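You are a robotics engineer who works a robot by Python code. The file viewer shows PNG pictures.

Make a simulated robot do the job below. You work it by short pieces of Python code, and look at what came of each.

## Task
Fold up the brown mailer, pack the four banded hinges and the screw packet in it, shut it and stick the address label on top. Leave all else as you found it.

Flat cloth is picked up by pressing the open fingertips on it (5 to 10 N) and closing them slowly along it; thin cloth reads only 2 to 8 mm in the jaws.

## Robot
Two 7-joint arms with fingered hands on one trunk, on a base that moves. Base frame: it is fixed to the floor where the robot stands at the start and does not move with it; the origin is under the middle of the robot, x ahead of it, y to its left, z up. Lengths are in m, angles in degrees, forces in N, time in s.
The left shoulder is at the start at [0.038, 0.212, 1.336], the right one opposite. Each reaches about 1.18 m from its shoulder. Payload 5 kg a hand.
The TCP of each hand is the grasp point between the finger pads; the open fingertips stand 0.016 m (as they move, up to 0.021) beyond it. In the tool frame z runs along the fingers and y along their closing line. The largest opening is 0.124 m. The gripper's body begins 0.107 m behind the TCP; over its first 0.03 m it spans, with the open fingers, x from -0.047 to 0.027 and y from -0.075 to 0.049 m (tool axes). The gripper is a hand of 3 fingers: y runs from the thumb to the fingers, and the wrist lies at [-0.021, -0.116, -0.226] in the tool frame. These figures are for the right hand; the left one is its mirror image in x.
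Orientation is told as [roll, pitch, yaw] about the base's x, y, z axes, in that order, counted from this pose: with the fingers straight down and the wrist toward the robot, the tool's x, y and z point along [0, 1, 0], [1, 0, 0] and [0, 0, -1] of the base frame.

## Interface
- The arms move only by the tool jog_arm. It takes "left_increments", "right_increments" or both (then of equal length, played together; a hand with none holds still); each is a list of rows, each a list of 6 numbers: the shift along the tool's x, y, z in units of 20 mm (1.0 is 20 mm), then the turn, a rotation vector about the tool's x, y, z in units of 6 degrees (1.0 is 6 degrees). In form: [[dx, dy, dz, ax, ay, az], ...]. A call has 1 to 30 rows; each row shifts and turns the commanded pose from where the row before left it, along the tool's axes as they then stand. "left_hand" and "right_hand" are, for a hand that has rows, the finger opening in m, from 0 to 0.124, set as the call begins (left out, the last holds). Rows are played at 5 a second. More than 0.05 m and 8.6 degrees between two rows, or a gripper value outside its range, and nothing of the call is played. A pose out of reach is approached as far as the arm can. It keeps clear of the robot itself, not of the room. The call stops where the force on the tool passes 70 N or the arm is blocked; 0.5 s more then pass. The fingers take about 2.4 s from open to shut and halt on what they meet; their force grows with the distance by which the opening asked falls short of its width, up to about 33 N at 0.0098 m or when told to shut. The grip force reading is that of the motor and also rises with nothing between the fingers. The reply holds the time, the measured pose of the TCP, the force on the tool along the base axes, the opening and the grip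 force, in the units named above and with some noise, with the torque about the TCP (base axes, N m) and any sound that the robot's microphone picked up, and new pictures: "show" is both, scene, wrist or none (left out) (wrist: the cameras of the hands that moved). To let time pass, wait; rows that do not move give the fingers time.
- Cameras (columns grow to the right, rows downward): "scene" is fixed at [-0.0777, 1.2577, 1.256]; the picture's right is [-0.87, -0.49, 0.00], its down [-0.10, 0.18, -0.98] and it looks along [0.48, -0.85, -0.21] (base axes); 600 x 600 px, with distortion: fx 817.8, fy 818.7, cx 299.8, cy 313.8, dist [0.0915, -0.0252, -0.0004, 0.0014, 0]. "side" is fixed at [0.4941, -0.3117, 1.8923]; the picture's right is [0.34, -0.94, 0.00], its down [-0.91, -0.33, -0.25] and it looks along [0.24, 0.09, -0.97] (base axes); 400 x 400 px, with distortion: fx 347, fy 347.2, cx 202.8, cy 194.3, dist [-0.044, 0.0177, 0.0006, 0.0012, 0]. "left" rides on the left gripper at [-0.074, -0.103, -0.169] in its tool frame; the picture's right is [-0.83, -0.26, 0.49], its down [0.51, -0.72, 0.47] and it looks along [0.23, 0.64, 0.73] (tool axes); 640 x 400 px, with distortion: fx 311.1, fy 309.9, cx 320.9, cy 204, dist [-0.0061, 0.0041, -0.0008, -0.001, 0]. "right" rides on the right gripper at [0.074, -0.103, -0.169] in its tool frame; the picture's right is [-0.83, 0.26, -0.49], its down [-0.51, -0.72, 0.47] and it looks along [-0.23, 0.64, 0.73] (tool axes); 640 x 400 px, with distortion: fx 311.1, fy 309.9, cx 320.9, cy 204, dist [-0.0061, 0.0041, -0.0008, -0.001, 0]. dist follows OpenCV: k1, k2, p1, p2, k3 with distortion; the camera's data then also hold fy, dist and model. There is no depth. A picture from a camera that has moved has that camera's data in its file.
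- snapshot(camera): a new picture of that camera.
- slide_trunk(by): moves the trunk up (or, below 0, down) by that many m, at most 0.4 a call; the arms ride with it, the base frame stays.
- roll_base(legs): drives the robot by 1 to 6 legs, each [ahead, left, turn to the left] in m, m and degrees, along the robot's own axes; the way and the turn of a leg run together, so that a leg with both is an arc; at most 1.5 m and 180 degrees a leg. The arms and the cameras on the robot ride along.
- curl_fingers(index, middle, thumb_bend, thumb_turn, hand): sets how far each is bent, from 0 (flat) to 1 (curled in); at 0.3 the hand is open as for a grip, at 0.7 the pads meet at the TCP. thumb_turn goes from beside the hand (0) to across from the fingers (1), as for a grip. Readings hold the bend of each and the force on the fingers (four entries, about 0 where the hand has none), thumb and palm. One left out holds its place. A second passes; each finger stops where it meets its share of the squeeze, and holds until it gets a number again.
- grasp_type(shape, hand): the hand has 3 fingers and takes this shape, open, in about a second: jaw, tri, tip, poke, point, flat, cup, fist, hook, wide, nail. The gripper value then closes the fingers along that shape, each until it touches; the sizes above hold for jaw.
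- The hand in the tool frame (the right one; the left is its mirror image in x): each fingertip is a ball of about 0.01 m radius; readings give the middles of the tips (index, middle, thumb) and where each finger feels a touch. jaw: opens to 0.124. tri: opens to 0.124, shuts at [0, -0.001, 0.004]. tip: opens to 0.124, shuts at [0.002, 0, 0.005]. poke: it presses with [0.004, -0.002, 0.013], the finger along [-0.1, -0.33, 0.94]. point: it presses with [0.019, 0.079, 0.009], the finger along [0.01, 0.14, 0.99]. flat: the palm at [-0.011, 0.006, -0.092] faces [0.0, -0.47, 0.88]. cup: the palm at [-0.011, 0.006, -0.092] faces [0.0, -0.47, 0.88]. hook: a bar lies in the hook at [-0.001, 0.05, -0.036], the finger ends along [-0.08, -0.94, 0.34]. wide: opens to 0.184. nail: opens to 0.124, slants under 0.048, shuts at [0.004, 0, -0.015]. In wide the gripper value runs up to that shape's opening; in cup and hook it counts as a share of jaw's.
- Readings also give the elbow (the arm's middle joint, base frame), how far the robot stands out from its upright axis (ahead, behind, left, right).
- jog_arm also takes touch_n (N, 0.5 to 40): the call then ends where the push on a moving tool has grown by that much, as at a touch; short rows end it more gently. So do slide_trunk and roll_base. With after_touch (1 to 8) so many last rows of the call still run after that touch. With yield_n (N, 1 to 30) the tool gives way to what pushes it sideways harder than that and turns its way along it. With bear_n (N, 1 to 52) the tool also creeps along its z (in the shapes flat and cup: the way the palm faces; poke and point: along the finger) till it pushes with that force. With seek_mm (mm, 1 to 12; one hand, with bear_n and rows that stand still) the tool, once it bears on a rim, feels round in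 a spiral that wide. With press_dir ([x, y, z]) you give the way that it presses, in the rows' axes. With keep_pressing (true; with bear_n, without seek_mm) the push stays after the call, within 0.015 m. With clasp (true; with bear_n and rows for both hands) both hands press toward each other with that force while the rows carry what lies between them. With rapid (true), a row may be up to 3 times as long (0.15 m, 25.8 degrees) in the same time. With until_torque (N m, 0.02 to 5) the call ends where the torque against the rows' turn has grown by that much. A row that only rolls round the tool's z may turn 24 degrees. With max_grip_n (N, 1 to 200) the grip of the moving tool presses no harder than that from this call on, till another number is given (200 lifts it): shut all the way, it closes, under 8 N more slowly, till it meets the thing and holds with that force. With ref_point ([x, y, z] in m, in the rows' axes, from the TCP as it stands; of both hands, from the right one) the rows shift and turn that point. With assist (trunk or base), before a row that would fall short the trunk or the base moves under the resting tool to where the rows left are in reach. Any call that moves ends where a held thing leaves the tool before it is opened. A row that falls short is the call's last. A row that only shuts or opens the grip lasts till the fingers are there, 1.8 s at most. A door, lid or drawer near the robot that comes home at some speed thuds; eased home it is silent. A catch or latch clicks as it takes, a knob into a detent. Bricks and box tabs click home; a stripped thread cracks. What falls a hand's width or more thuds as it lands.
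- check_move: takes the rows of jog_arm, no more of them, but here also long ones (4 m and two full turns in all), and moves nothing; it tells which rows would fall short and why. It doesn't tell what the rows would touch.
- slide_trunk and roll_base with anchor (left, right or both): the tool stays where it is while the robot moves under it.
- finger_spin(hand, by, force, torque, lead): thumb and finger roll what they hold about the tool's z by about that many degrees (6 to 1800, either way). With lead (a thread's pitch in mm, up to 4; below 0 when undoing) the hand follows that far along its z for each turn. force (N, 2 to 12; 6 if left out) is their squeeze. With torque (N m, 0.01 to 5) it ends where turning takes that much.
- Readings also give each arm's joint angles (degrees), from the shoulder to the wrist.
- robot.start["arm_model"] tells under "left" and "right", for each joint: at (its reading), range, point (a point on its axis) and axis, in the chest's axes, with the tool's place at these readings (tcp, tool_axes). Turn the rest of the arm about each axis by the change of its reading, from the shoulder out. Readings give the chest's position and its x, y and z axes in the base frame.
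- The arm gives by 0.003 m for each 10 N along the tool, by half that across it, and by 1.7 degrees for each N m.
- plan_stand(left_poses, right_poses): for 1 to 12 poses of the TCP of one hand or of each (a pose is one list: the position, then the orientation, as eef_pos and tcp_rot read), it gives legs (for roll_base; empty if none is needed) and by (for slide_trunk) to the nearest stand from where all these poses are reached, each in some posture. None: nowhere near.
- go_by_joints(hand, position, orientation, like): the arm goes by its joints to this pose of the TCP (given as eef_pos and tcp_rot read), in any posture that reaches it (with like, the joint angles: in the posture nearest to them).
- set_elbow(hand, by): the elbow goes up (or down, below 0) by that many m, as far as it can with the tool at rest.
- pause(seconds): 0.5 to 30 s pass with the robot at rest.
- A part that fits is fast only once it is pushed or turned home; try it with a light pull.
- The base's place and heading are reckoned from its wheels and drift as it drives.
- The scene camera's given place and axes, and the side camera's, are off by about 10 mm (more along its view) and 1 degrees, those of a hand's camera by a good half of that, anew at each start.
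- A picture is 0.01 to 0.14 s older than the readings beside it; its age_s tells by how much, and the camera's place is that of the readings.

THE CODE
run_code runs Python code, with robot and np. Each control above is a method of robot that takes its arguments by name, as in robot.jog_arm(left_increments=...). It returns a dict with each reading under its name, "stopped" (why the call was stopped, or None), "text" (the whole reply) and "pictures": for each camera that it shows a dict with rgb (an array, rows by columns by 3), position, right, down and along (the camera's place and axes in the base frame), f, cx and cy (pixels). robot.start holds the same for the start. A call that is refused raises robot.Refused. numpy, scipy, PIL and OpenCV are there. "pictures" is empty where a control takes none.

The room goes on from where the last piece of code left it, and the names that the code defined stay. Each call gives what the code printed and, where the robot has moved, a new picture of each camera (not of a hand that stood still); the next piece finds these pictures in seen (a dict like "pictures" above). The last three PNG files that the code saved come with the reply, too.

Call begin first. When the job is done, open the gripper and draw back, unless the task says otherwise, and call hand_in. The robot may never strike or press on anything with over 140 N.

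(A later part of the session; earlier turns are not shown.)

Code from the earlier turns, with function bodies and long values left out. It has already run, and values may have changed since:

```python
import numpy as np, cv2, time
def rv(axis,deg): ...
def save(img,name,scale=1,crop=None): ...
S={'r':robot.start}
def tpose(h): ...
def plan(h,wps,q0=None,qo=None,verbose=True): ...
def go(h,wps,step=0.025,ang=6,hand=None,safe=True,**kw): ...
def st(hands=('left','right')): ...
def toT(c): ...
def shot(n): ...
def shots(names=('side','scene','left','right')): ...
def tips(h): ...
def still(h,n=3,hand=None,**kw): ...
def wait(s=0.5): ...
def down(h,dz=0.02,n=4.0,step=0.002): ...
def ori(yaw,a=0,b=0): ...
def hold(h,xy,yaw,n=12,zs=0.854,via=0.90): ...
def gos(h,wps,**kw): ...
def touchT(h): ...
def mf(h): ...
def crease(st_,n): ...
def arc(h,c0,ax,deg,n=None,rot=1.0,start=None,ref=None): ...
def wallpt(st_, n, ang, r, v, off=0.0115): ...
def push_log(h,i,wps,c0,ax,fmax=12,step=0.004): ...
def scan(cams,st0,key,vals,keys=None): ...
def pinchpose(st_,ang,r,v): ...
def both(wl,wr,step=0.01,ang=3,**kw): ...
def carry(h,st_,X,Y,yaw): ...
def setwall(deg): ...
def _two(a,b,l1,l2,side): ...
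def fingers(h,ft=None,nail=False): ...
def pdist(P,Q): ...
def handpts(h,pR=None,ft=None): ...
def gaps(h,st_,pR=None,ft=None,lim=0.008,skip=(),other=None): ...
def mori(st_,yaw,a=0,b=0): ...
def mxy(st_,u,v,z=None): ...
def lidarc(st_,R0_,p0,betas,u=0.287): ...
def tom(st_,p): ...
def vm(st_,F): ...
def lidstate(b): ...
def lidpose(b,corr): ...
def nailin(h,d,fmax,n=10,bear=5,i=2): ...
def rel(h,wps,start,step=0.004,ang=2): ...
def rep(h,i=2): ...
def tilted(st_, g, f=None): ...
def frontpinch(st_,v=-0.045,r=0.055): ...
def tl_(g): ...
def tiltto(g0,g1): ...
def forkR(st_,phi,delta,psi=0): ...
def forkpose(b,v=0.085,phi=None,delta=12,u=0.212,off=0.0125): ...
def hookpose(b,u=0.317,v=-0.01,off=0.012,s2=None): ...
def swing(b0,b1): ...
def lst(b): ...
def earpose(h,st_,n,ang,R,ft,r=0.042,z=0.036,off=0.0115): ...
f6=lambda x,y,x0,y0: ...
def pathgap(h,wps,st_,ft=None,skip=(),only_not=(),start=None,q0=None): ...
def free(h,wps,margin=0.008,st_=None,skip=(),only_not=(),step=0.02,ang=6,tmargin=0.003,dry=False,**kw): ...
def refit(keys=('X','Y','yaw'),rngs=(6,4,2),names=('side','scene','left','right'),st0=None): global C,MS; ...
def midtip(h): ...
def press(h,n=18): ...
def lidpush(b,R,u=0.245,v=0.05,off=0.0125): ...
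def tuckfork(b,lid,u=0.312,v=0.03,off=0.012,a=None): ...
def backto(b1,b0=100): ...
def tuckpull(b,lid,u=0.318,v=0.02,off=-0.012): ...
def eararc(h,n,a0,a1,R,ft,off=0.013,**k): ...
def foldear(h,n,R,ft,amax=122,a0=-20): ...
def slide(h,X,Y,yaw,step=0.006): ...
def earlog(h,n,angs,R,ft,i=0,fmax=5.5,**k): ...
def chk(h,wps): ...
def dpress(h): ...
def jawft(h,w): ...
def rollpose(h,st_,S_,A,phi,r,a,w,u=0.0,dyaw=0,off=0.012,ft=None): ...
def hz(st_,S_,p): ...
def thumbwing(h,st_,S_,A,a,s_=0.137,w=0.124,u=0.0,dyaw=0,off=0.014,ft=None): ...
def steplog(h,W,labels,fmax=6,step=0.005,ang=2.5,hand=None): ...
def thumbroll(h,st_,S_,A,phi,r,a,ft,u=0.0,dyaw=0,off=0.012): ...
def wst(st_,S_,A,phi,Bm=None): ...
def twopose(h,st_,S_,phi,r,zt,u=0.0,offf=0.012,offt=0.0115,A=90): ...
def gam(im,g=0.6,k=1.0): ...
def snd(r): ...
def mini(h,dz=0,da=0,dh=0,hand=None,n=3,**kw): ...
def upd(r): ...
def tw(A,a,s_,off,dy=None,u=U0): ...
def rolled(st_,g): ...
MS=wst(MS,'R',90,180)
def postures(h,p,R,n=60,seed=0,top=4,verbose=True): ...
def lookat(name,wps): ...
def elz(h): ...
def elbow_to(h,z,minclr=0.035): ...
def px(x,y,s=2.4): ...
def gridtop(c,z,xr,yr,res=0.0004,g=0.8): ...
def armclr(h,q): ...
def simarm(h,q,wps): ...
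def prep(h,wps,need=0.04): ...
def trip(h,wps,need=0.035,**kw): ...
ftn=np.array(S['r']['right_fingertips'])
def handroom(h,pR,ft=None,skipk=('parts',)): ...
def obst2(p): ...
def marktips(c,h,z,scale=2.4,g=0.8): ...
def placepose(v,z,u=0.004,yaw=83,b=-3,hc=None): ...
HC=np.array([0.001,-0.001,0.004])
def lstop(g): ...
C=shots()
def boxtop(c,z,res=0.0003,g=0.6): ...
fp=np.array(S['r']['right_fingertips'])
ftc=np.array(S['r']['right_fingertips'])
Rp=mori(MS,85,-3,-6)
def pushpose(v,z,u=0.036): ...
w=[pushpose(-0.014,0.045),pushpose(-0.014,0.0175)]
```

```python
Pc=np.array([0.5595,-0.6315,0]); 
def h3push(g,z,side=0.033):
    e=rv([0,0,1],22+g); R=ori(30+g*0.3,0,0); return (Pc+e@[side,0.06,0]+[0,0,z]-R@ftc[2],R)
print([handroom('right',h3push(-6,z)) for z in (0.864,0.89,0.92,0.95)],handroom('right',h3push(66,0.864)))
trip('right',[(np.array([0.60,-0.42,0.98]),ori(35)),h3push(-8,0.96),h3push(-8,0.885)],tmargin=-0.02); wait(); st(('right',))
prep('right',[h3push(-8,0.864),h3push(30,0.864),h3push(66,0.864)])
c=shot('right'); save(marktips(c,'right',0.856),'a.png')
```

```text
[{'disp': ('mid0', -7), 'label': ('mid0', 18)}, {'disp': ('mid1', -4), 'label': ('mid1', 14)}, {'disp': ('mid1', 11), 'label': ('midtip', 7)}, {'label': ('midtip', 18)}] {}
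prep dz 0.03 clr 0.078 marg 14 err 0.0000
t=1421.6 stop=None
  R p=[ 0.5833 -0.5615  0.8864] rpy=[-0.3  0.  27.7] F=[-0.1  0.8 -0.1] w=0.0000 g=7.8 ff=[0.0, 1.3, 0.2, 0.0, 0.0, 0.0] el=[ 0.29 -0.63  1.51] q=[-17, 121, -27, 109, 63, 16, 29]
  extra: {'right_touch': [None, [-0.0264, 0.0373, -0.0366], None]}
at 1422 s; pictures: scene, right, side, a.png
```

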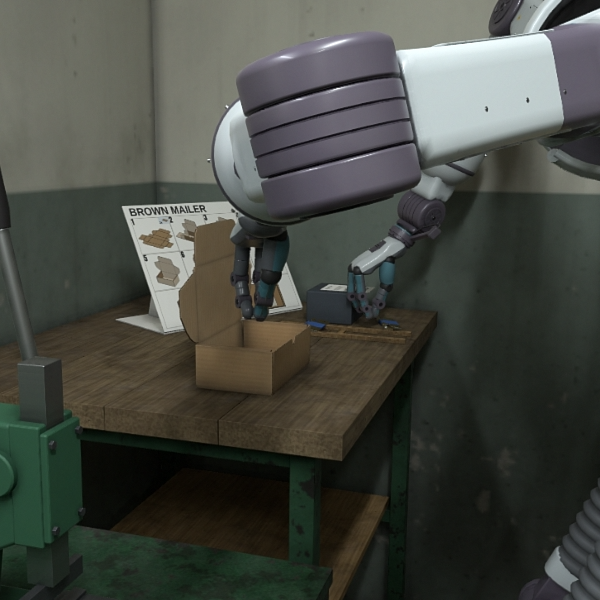

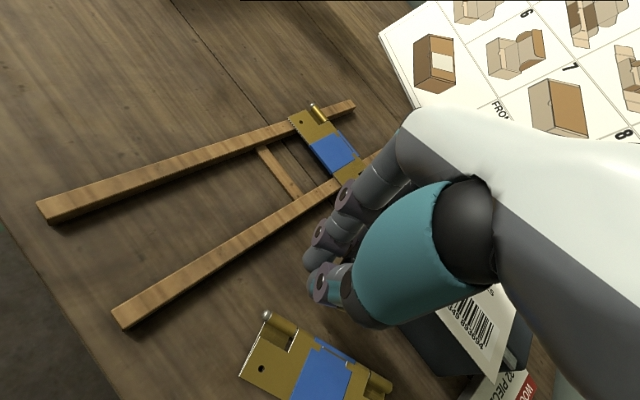

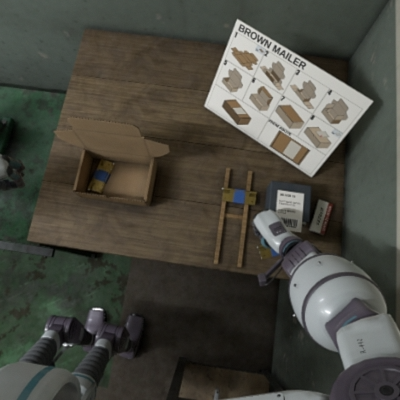

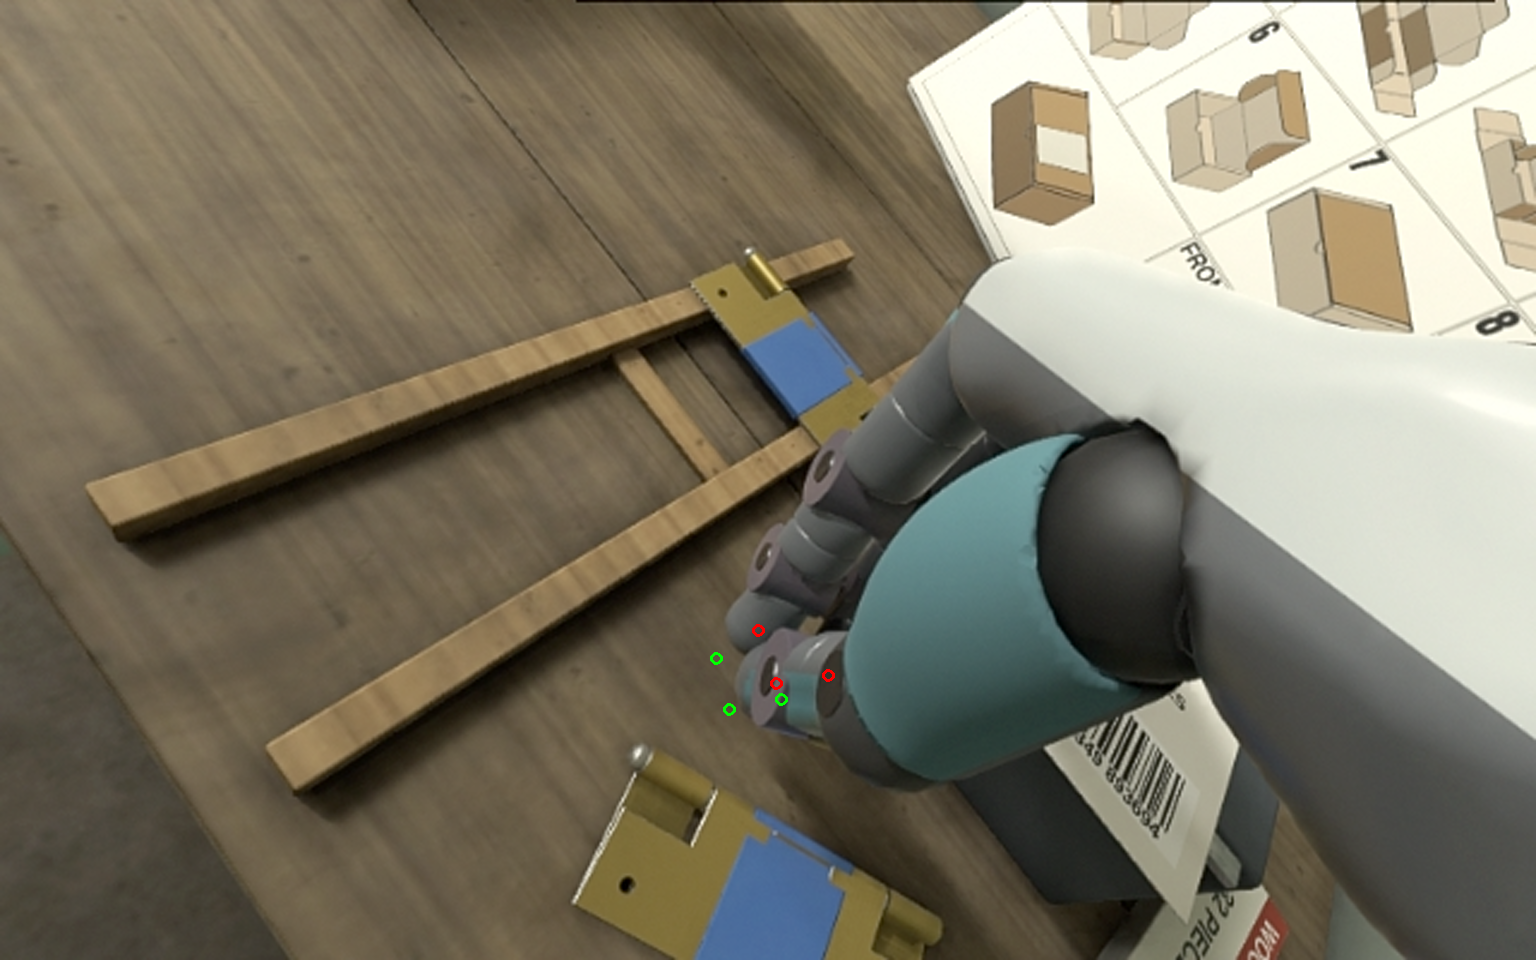

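```python
st()
print(tips('right'))
print(handroom('right',tpose('right')))
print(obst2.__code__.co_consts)
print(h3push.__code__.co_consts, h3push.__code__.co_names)
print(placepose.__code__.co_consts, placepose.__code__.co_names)
C=shots()
save(gam(C['right']['rgb'],0.8),'a.png',2.4)
save(gridtop(C['side'],0.858,(0.45,0.82),(-0.81,-0.40)),'b.png')
save(np.hstack([cv2.resize(C['side']['rgb'],(800,800)),cv2.resize(C['scene']['rgb'],(800,800))]),'c.png')
```

```text
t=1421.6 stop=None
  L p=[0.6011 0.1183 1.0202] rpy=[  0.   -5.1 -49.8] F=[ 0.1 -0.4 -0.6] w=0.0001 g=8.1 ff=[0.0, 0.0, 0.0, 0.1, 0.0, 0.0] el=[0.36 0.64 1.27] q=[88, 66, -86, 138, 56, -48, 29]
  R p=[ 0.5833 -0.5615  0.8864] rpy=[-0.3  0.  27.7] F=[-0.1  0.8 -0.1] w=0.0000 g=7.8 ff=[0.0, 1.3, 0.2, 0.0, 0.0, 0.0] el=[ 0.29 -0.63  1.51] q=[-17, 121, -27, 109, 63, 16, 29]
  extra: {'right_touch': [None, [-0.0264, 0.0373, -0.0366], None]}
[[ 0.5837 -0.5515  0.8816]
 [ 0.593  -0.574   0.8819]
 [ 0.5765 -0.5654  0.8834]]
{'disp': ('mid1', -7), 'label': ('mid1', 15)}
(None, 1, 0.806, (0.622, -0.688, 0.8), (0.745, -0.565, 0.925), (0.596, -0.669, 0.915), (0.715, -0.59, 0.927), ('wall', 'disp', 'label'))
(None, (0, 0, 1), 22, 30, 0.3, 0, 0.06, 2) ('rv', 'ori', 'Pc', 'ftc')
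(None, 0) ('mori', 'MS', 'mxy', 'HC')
at 1422 s; pictures: a.png, b.png, c.png
```

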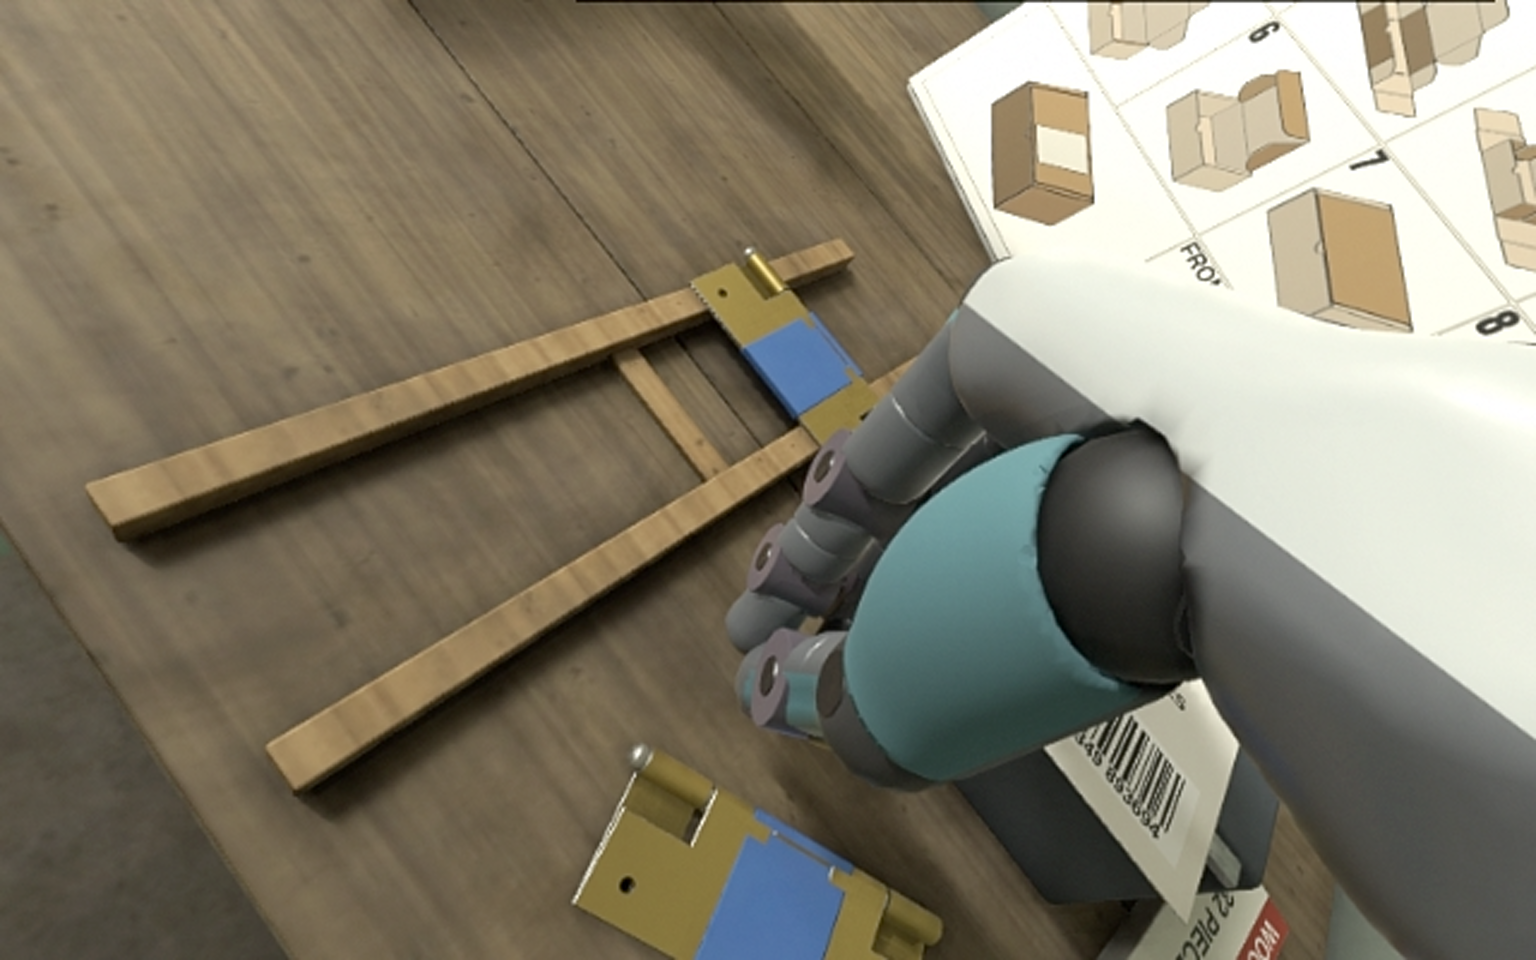

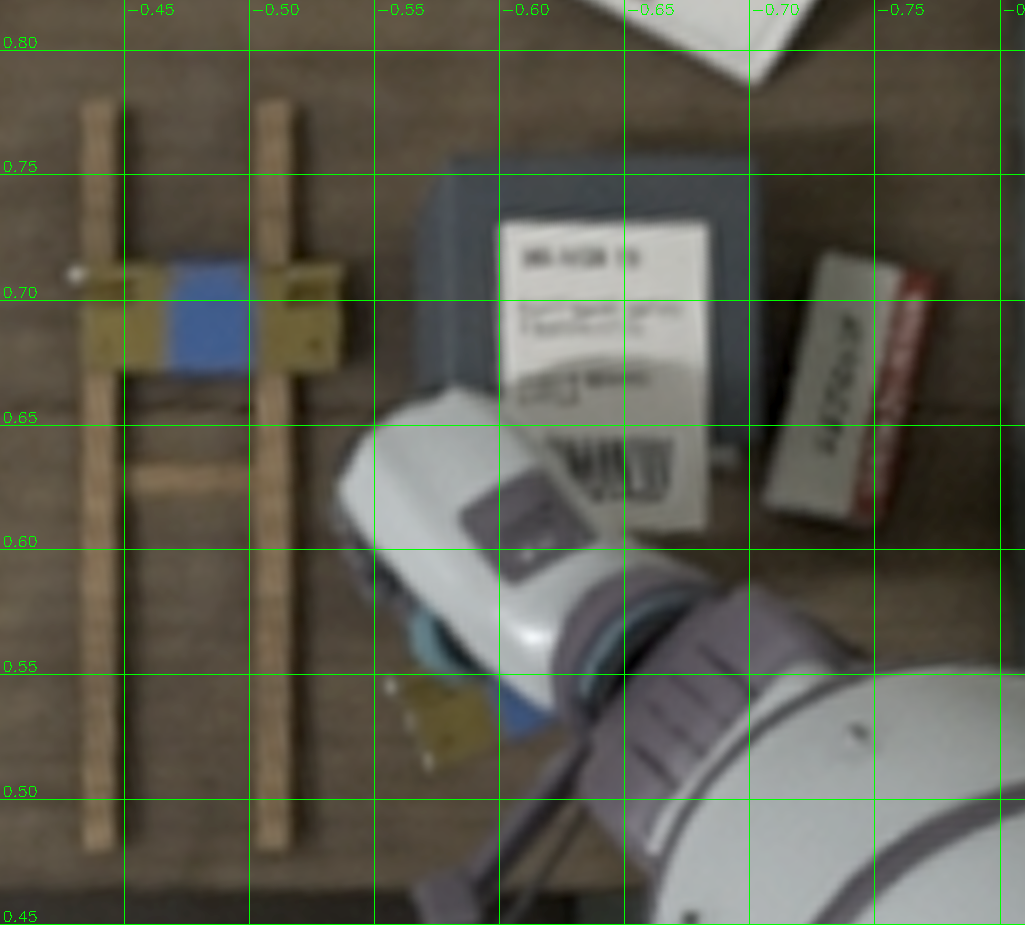

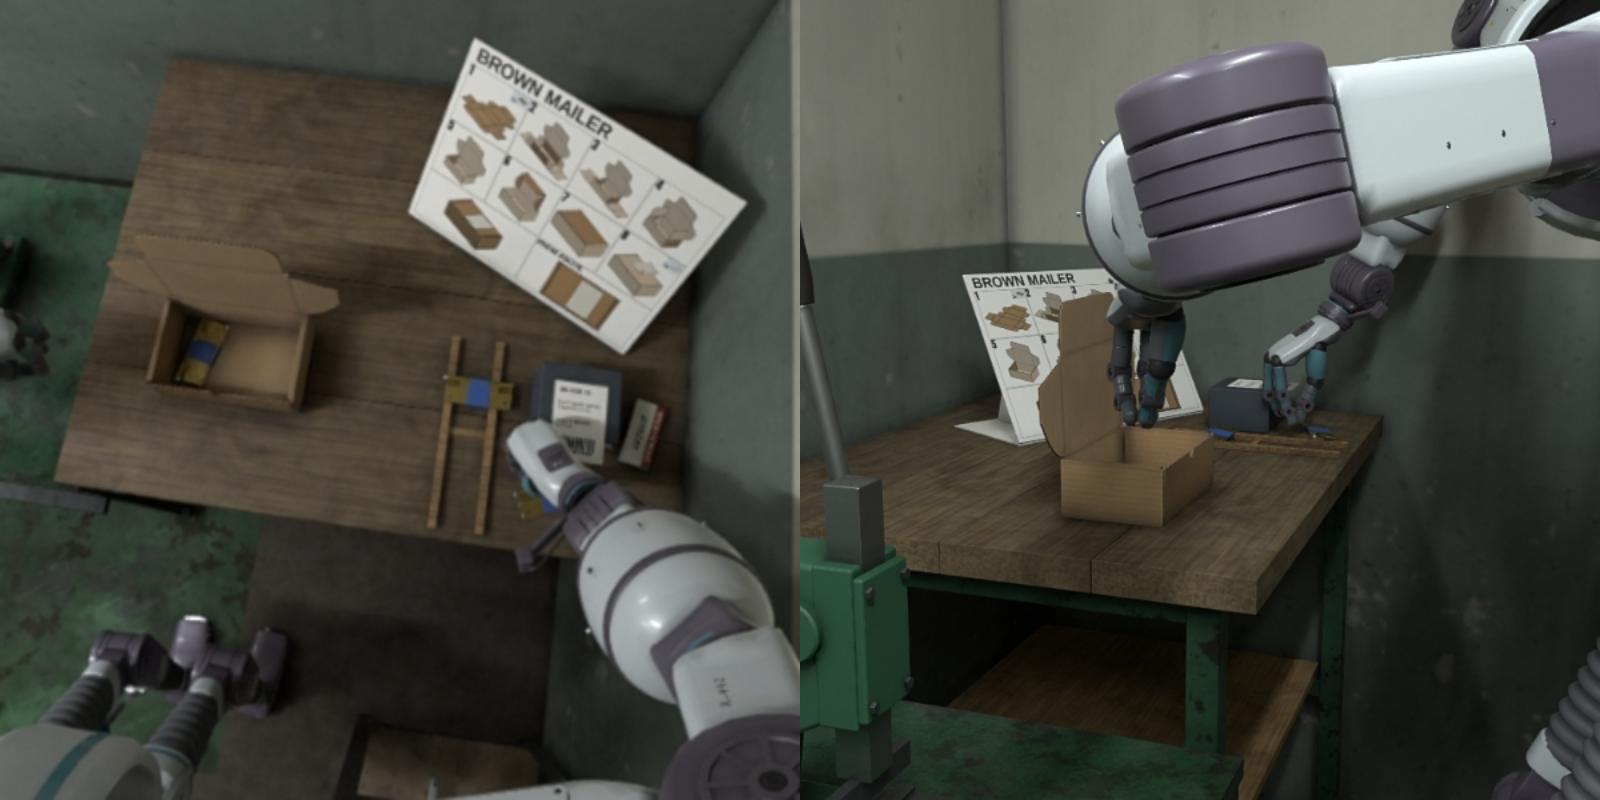

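```python
p,R=tpose('right')
r=go('right',[(p+[-0.010,0.010,0.0],R)],step=0.005); st(('right',))
def h3push2(g,z,yaw,side=0.033,al=0.06,a=0):
    Rg=rv([0,0,1],22+g); R=ori(yaw,a); q=np.array([Pc[0],Pc[1],0])+Rg@np.array([side,al,0]); q[2]=z
    return q-R@ftc[2],R
for yaw in (45,55,65):
    for g in (-2,10,30,50,66):
        pR=h3push2(g,0.864,yaw); print(yaw,g,np.round(pR[0]+pR[1]@ftc[2],4),handroom('right',pR), np.round((ftc@pR[1].T+pR[0])[:,1].max(),3))
```

```text
t=1422.5 stop=None
  R p=[ 0.5731 -0.5492  0.8871] rpy=[-0.3  0.  27.7] F=[0.3 1.  0.5] w=0.0000 g=7.8 ff=[0.1, 0.0, 0.0, 0.0, 0.1, 0.1] el=[ 0.28 -0.63  1.51] q=[-14, 119, -29, 111, 64, 14, 27]
45 -2 [ 0.57   -0.5638  0.864 ] {'disp': ('mid0', 9)} -0.549
45 10 [ 0.5557 -0.5631  0.864 ] {'disp': ('mid0', 19)} -0.549
45 30 [ 0.5325 -0.5686  0.864 ] {} -0.554
45 50 [ 0.5126 -0.5816  0.864 ] {} -0.567
45 66 [ 0.5007 -0.5964  0.864 ] {} -0.582
55 -2 [ 0.57   -0.5638  0.864 ] {'disp': ('mid1', 16)} -0.549
55 10 [ 0.5557 -0.5631  0.864 ] {} -0.548
55 30 [ 0.5325 -0.5686  0.864 ] {} -0.554
55 50 [ 0.5126 -0.5816  0.864 ] {} -0.567
55 66 [ 0.5007 -0.5964  0.864 ] {} -0.581
65 -2 [ 0.57   -0.5638  0.864 ] {'label': ('thb1', 19)} -0.549
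65 10 [ 0.5557 -0.5631  0.864 ] {} -0.548
65 30 [ 0.5325 -0.5686  0.864 ] {} -0.554
65 50 [ 0.5126 -0.5816  0.864 ] {} -0.567
65 66 [ 0.5007 -0.5964  0.864 ] {} -0.582
at 1423 s; pictures: scene, right, side
```

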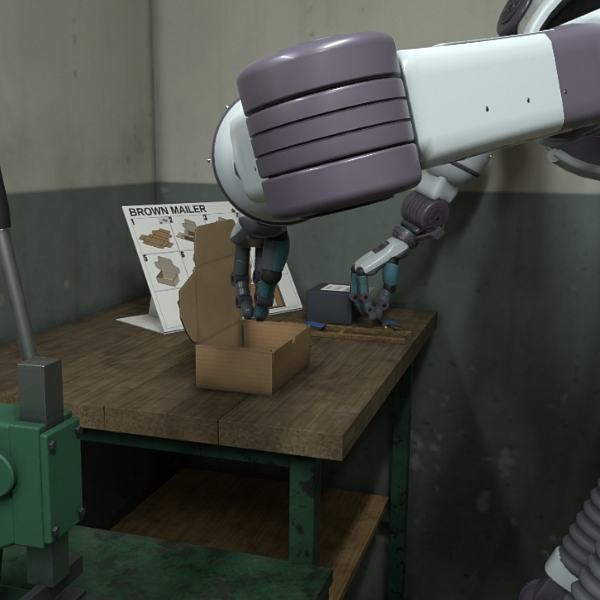

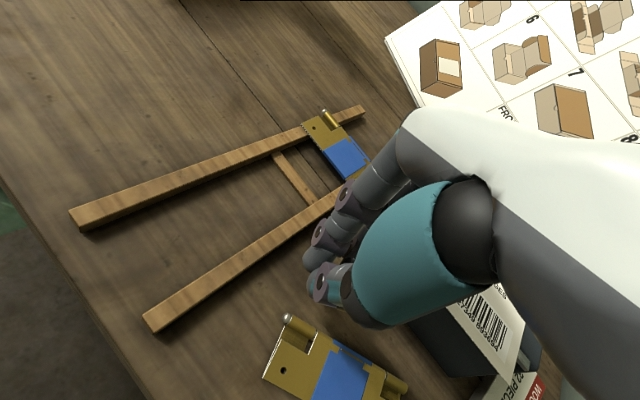

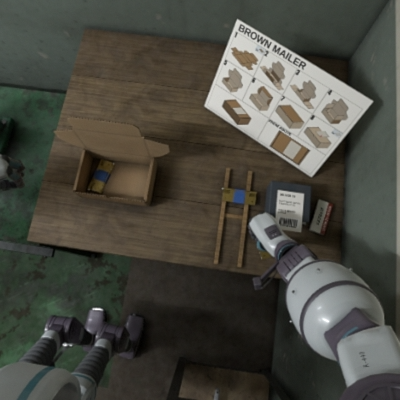

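```python
W=[h3push2(-4,0.884,52,a=-8),h3push2(-4,0.870,52,a=-8)]
allW=W+[h3push2(g,0.864,52,a=-8) for g in (0,15,30,45,60,66)]
for w in allW: print(handroom('right',w),end=' ')
print(); plan('right',allW); print(simarm('right',S['r']['right_joint angles'],allW))
```

```text
{'disp': ('mid1', 12)} {'disp': ('mid0', 11)} {'disp': ('mid0', 14)} {} {} {} {} {} 
plan right: err 0.0001 room 0.013 ('palm', 'disp') other 0.461 ('upper', 'upper') jmarg 23(j2) q=[-23, 120, -35, 100, 45, 44, 24] elbow=[ 0.31 -0.63  1.49]
(np.float64(0.038311631531751725), np.float64(0.0001180534471806322), np.float64(22.619196613301142), array([-23.3012, 120.402 , -35.2981, 100.4088,  44.8529,  44.4273,  23.5132]))
at 1423 s; pictures: none, as the robot has not moved
```

```python
r=go('right',W[:1],step=0.008,ang=4,safe=False); st(('right',))
r=go('right',W[1:],step=0.004,safe=False,touch_n=2.5); 
r=down('right',0.010,2.0); st(('right',)); print(tips('right'))
c=shot('right'); save(marktips(c,'right',0.856),'a.png')
```

```text
t=1424.3 stop=None
  R p=[ 0.5761 -0.5597  0.8868] rpy=[-0.1 -7.6 51.9] F=[-0.9 -0.2 -0.1] w=0.0000 g=8.4 ff=[0.0, 0.0, 0.0, 0.1, 0.0, 0.1] el=[ 0.34 -0.61  1.5 ] q=[-27, 124, -27, 100, 46, 41, 29]
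touched tips z [0.8634 0.8632 0.8633] F [-0.1474 -0.0193  0.49  ] [0.1, 0.0, 0.0, 0.1, 0.0, 0.1]
t=1427.6 stop=None
  R p=[ 0.5773 -0.5581  0.8674] rpy=[ 0.2 -8.1 51.8] F=[-0.1 -0.   0.5] w=0.0000 g=8.1 ff=[0.1, 0.0, 0.0, 0.1, 0.0, 0.1] el=[ 0.34 -0.62  1.48] q=[-30, 122, -24, 99, 46, 41, 29]
[[ 0.5739 -0.5483  0.8634]
 [ 0.5916 -0.565   0.8632]
 [ 0.5729 -0.564   0.8633]]
at 1428 s; pictures: scene, right, side, a.png
```

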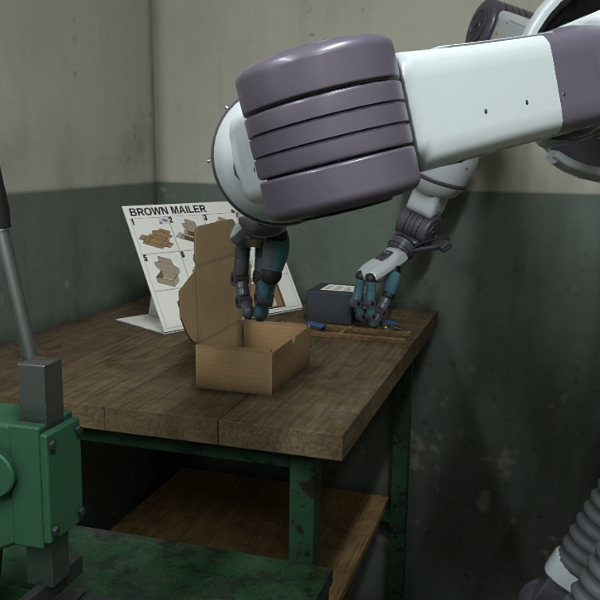

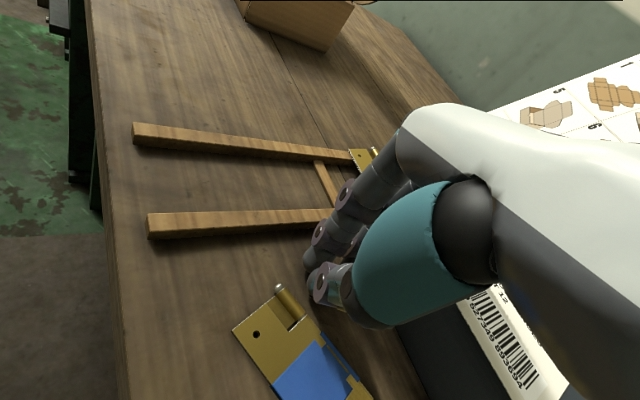

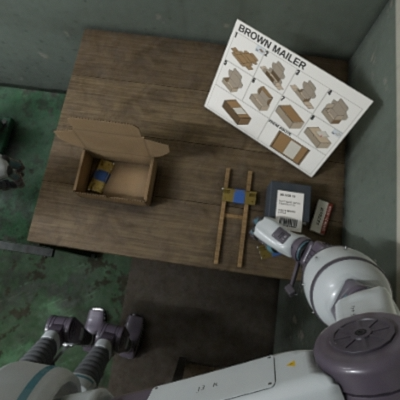

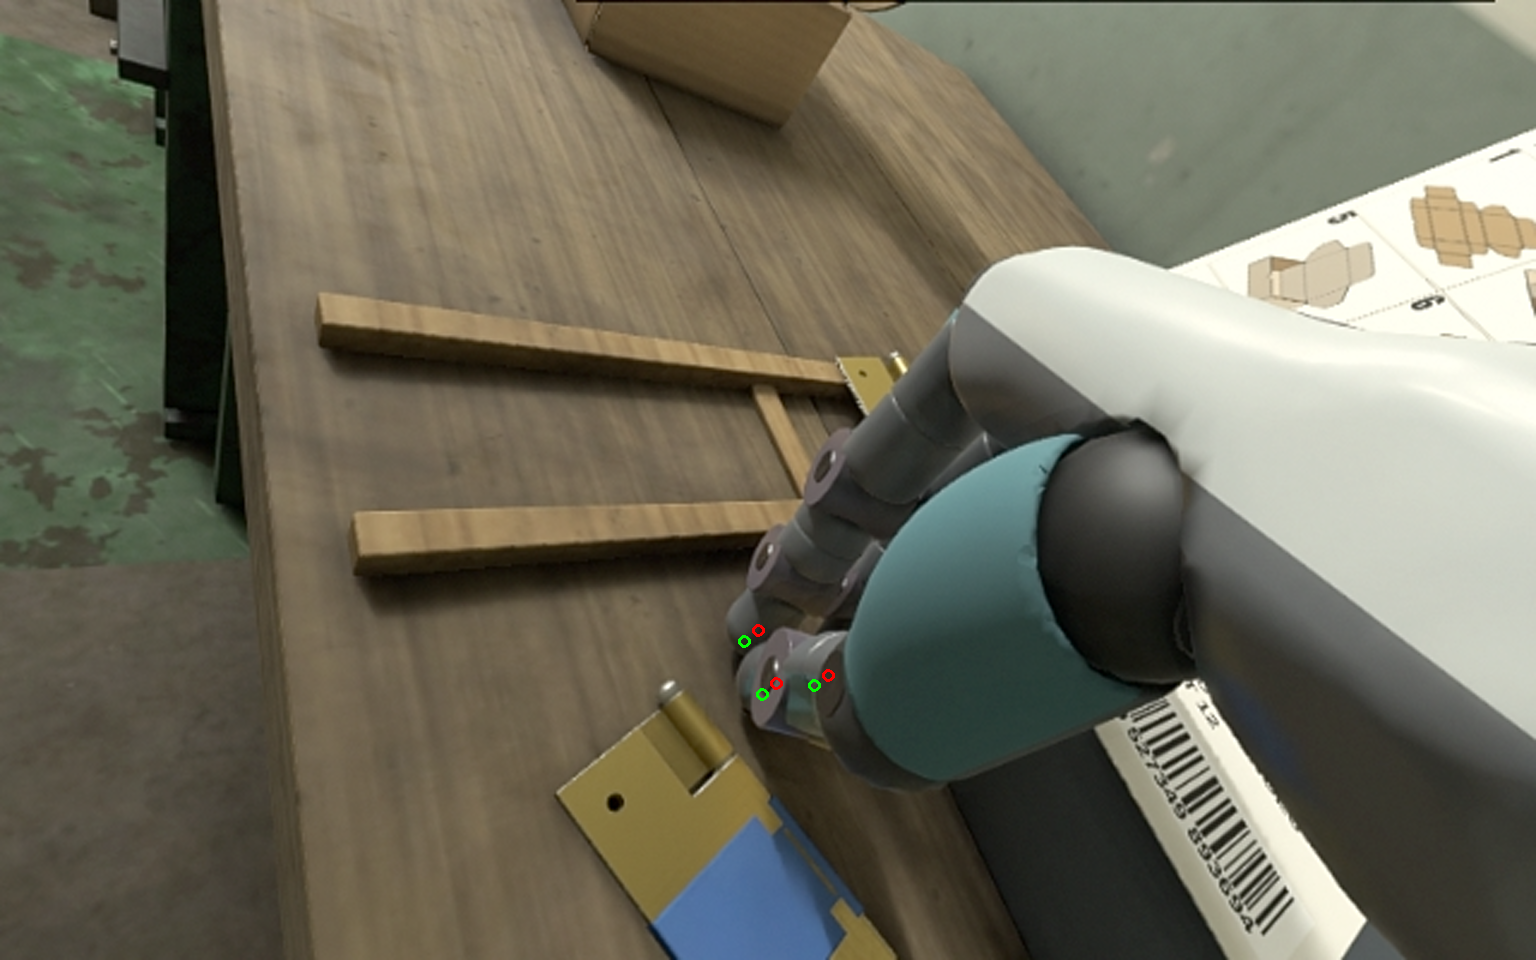

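```python
for g in (2,8,16,24,32):
    r=go('right',[h3push2(g,0.8635,52,a=-8)],step=0.004,safe=False,touch_n=5)
    print(g,np.round(tips('right')[2],4),np.round(mf('right'),1),S['r']['right_finger forces'])
    if r['stopped']: break
c=shot('right'); save(gridtop(c,0.856,(0.45,0.65),(-0.72,-0.48)),'a.png')
```

```text
2 [ 0.5651 -0.5642  0.8633] [-0.3  0.3 -0.5] [0.0, 0.1, 0.1, 0.1, 0.1, 0.0]
8 [ 0.5578 -0.5618  0.8644] [1.1 0.7 0.2] [0.0, 0.0, 0.0, 0.0, 0.0, 0.1]
16 [ 0.5476 -0.5669  0.8629] [-0.4  0.7  0.6] [0.0, 0.0, 0.0, 0.0, 0.1, 0.0]
24 [ 0.5419 -0.5647  0.8635] [1.6 1.  2.6] [0.0, 0.1, 0.1, 0.0, 0.1, 0.0]
32 [ 0.53   -0.5685  0.8637] [-0.3  0.2  0.3] [0.0, 0.1, 0.0, 0.0, 0.1, 0.0]
at 1433 s; pictures: scene, right, side, a.png
```

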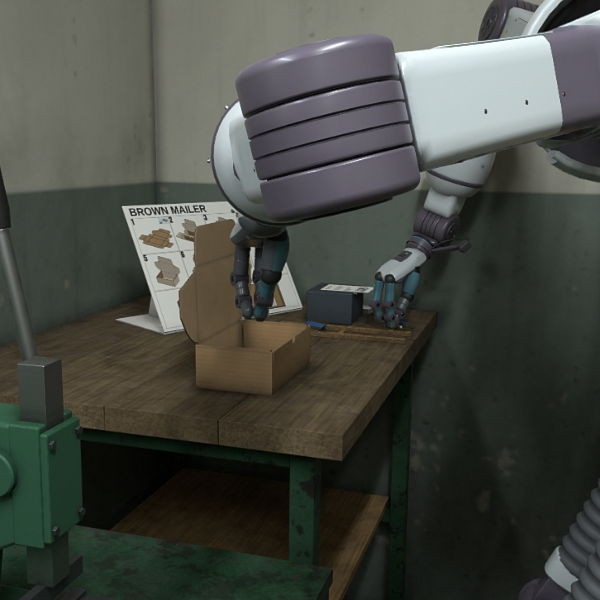

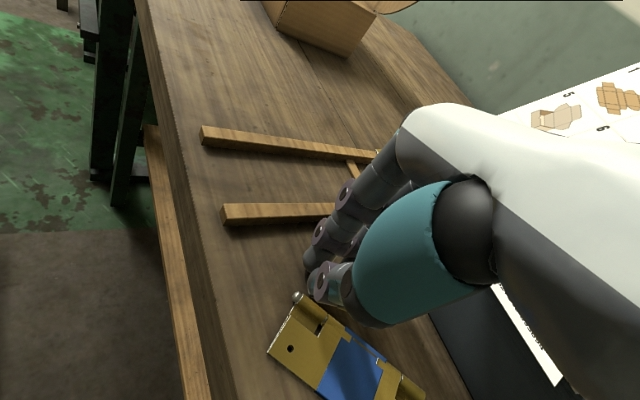

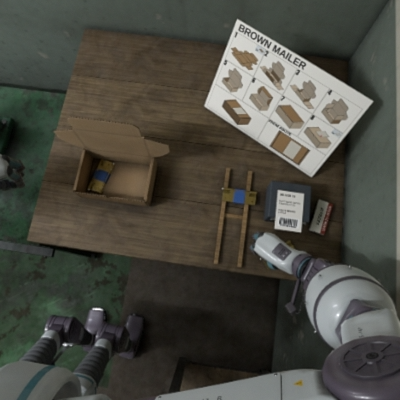

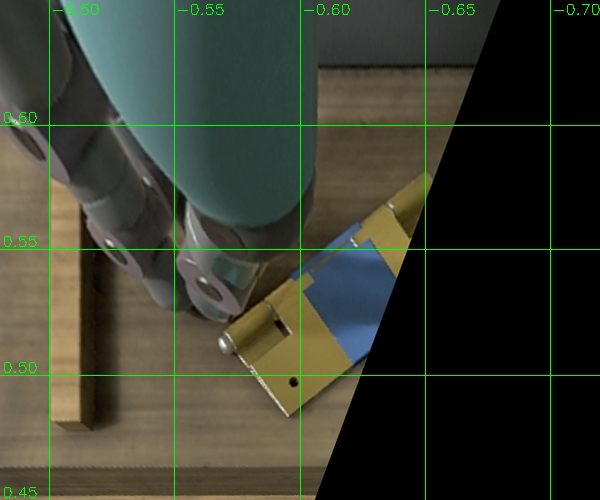

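```python
print(ftn, HC)
hc=np.array([0.532,-0.623])
for yaw,a in ((38,0),(38,-6),(30,0),(45,0)):
    R=ori(yaw,a); p=np.array([hc[0],hc[1],0.8605])-R@((ftn[0]+ftn[2])/2)
    print(yaw,a,np.round(p,4),handroom('right',(p,R),ft=ftn)); plan('right',[(p+[0,0,0.03],R),(p,R)]); print(simarm('right',S['r']['right_joint angles'],[(p+[0,0,0.03],R),(p,R)])[:3])
```

```text
[[ 0.0032  0.033  -0.0147]
 [-0.013  -0.0046 -0.0569]
 [ 0.0039 -0.0349 -0.0155]] [ 0.001 -0.001  0.004]
38 0 [ 0.5349 -0.6252  0.8454] {'label': ('mid0', 6)}
plan right: err 0.0000 room 0.016 ('palm', 'disp') other 0.462 ('upper', 'upper') jmarg 24(j2) q=[-26, 120, -31, 99, 51, 32, 31] elbow=[ 0.32 -0.63  1.48]
(np.float64(0.04239887546788752), np.float64(1.4152859775540743e-05), np.float64(23.554104241626916))
38 -6 [ 0.5362 -0.6242  0.8456] {'label': ('idx0', 10), 'wall': ('wrist', 20)}
plan right: err 0.0000 room 0.024 ('palm', 'disp') other 0.465 ('upper', 'upper') jmarg 27(j2) q=[-23, 116, -32, 98, 51, 36, 29] elbow=[ 0.29 -0.64  1.47]
(np.float64(0.02861414890123888), np.float64(1.2424059602341773e-05), np.float64(26.85907789735974))
30 0 [ 0.5346 -0.6256  0.8454] {'label': ('idx0', 4)}
plan right: err 0.0000 room 0.016 ('palm', 'disp') other 0.464 ('upper', 'upper') jmarg 25(j2) q=[-21, 118, -33, 101, 57, 26, 30] elbow=[ 0.29 -0.64  1.48]
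(np.float64(0.047570414120606544), np.float64(1.5654321618848347e-05), np.float64(25.459487801581517))
45 0 [ 0.5352 -0.6248  0.8454] {'label': ('mid0', 7)}
plan right: err 0.0000 room 0.016 ('palm', 'disp') other 0.461 ('upper', 'upper') jmarg 22(j2) q=[-29, 122, -29, 97, 47, 36, 31] elbow=[ 0.33 -0.62  1.48]
(np.float64(0.03857608644160422), np.float64(1.2527923816606396e-05), np.float64(22.212074759290857))
at 1433 s; pictures: none, as the robot has not moved
```

```python
p,R=tpose('right')
r=go('right',[(p+[0.003,0.004,0.012],R),(p+[0.0,0.012,0.045],R)],step=0.008,safe=False)
W=[(np.array([0.57,-0.49,0.94]),ori(25,-3)),(np.array([0.692,-0.474,0.925]),ori(0))]
for w in W: print(handroom('right',w,ft=jawft('right',0.06)))
trip('right',W,tmargin=-0.01,step=0.015,ang=5)
still('right',6,hand=0.062); wait(1); st(('right',))
c=shot('right'); save(marktips(c,'right',0.864),'a.png'); save(gridtop(c,0.864,(0.60,0.80),(-0.58,-0.38)),'b.png')
```

```text
{}
{}
prep dz -0.03 clr 0.050 marg 31 err 0.0000
t=1443.2 stop=None
  R p=[ 0.6939 -0.4733  0.9253] rpy=[ 0.1 -0.1 -0.1] F=[-0.2 -0.1  0.3] w=0.0605 g=0.1 ff=[0.0, 0.0, 0.1, 0.0, 0.0, 0.0] el=[ 0.24 -0.67  1.39] q=[-28, 102, 14, 116, 45, -32, 62]
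at 1443 s; pictures: scene, right, side, a.png, b.png
```

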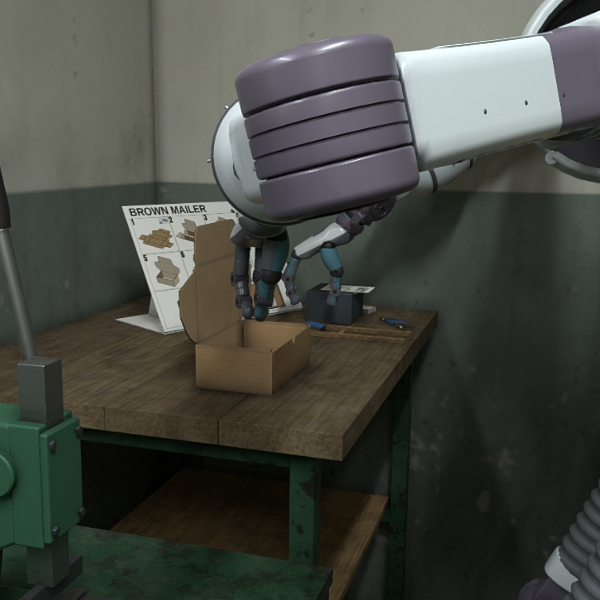

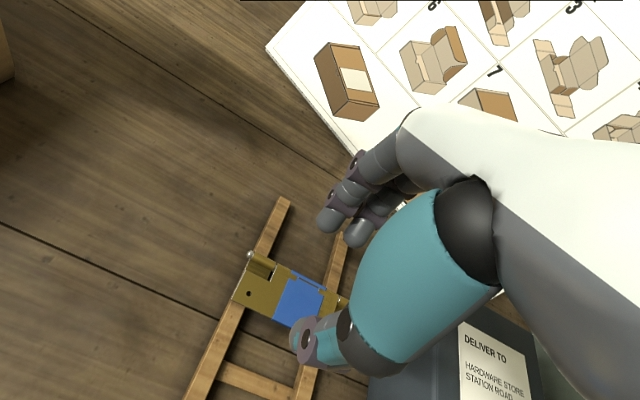

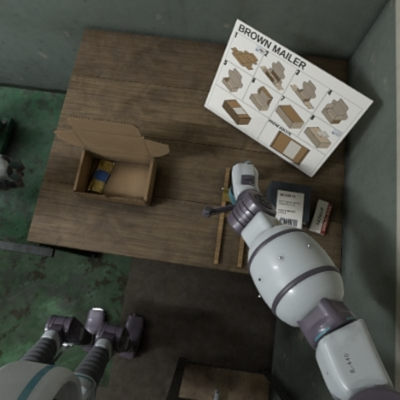

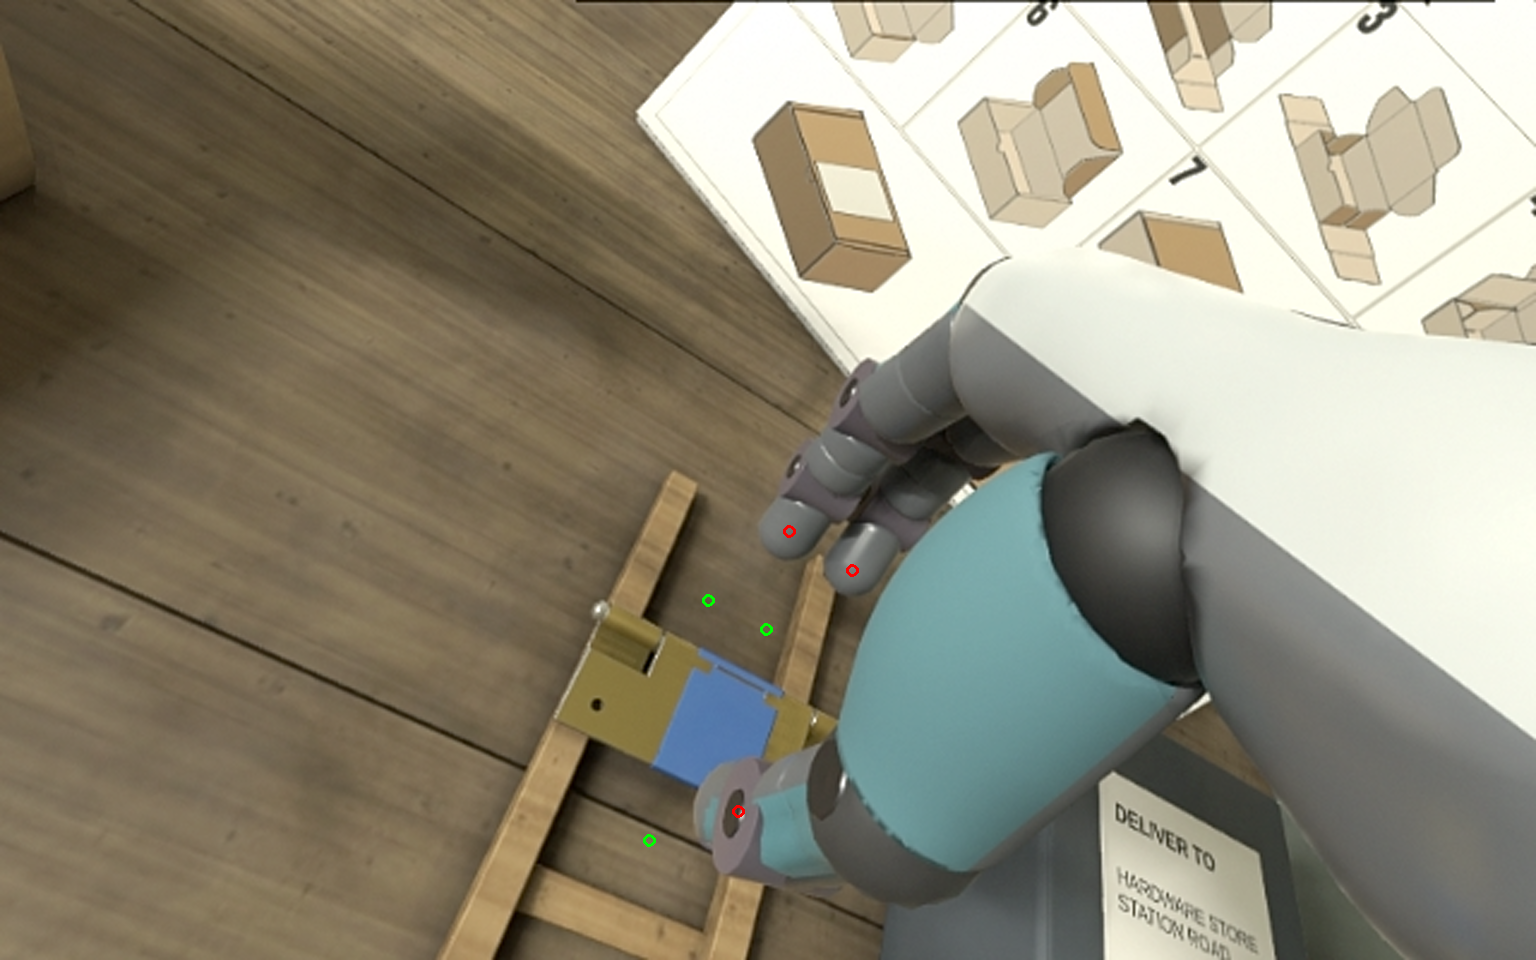

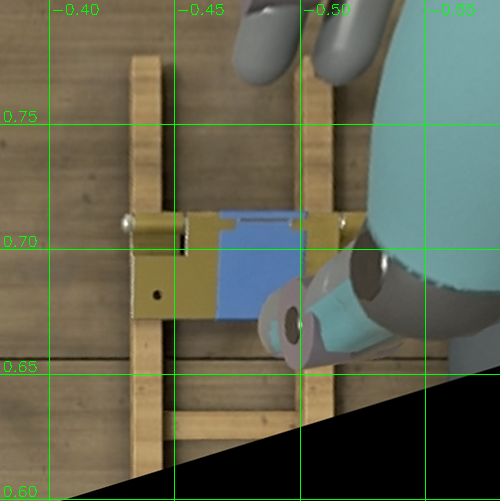

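```python
r=go('right',[(np.array([0.6935,-0.4735,0.885]),ori(0))],step=0.01,safe=False)
r=go('right',[(np.array([0.6935,-0.4735,0.874]),ori(0))],step=0.004,safe=False,touch_n=3)
r=down('right',0.012,2.5); print(tips('right'))
p,R=tpose('right'); r=go('right',[(p+[0,0,0.0025],R)],step=0.003,safe=False)
still('right',9,hand=0.0,max_grip_n=16); st(('right',)); print(tips('right'),S['r'].get('right_touch'))
```

```text
touched tips z [0.8611 0.8606 0.8621] F [-0.2198  0.1191  0.42  ] [0.3, 0.1, 0.1, 0.0, 0.0, 0.1]
[[ 0.7328 -0.4664  0.8611]
 [ 0.7335 -0.4899  0.8606]
 [ 0.6515 -0.4746  0.8621]]
t=1451.5 stop=None
  R p=[ 0.6933 -0.4743  0.8695] rpy=[0.1 0.5 0.2] F=[-0.1  0.1  0.9] w=0.0338 g=15.5 ff=[10.1, 4.5, 0.0, 0.1, 14.0, 0.0] el=[ 0.28 -0.66  1.38] q=[-42, 105, 21, 112, 35, -28, 73]
  extra: {'right_touch': [[0.0077, 0.0183, 0.0044], [-0.0158, 0.0176, 0.005], [-0.0002, -0.0237, 0.0077]]}
[[ 0.7182 -0.4662  0.8636]
 [ 0.7195 -0.4897  0.8639]
 [ 0.6621 -0.4743  0.8653]] [[0.0077, 0.0183, 0.0044], [-0.0158, 0.0176, 0.005], [-0.0002, -0.0237, 0.0077]]
at 1452 s; pictures: scene, right, side
```

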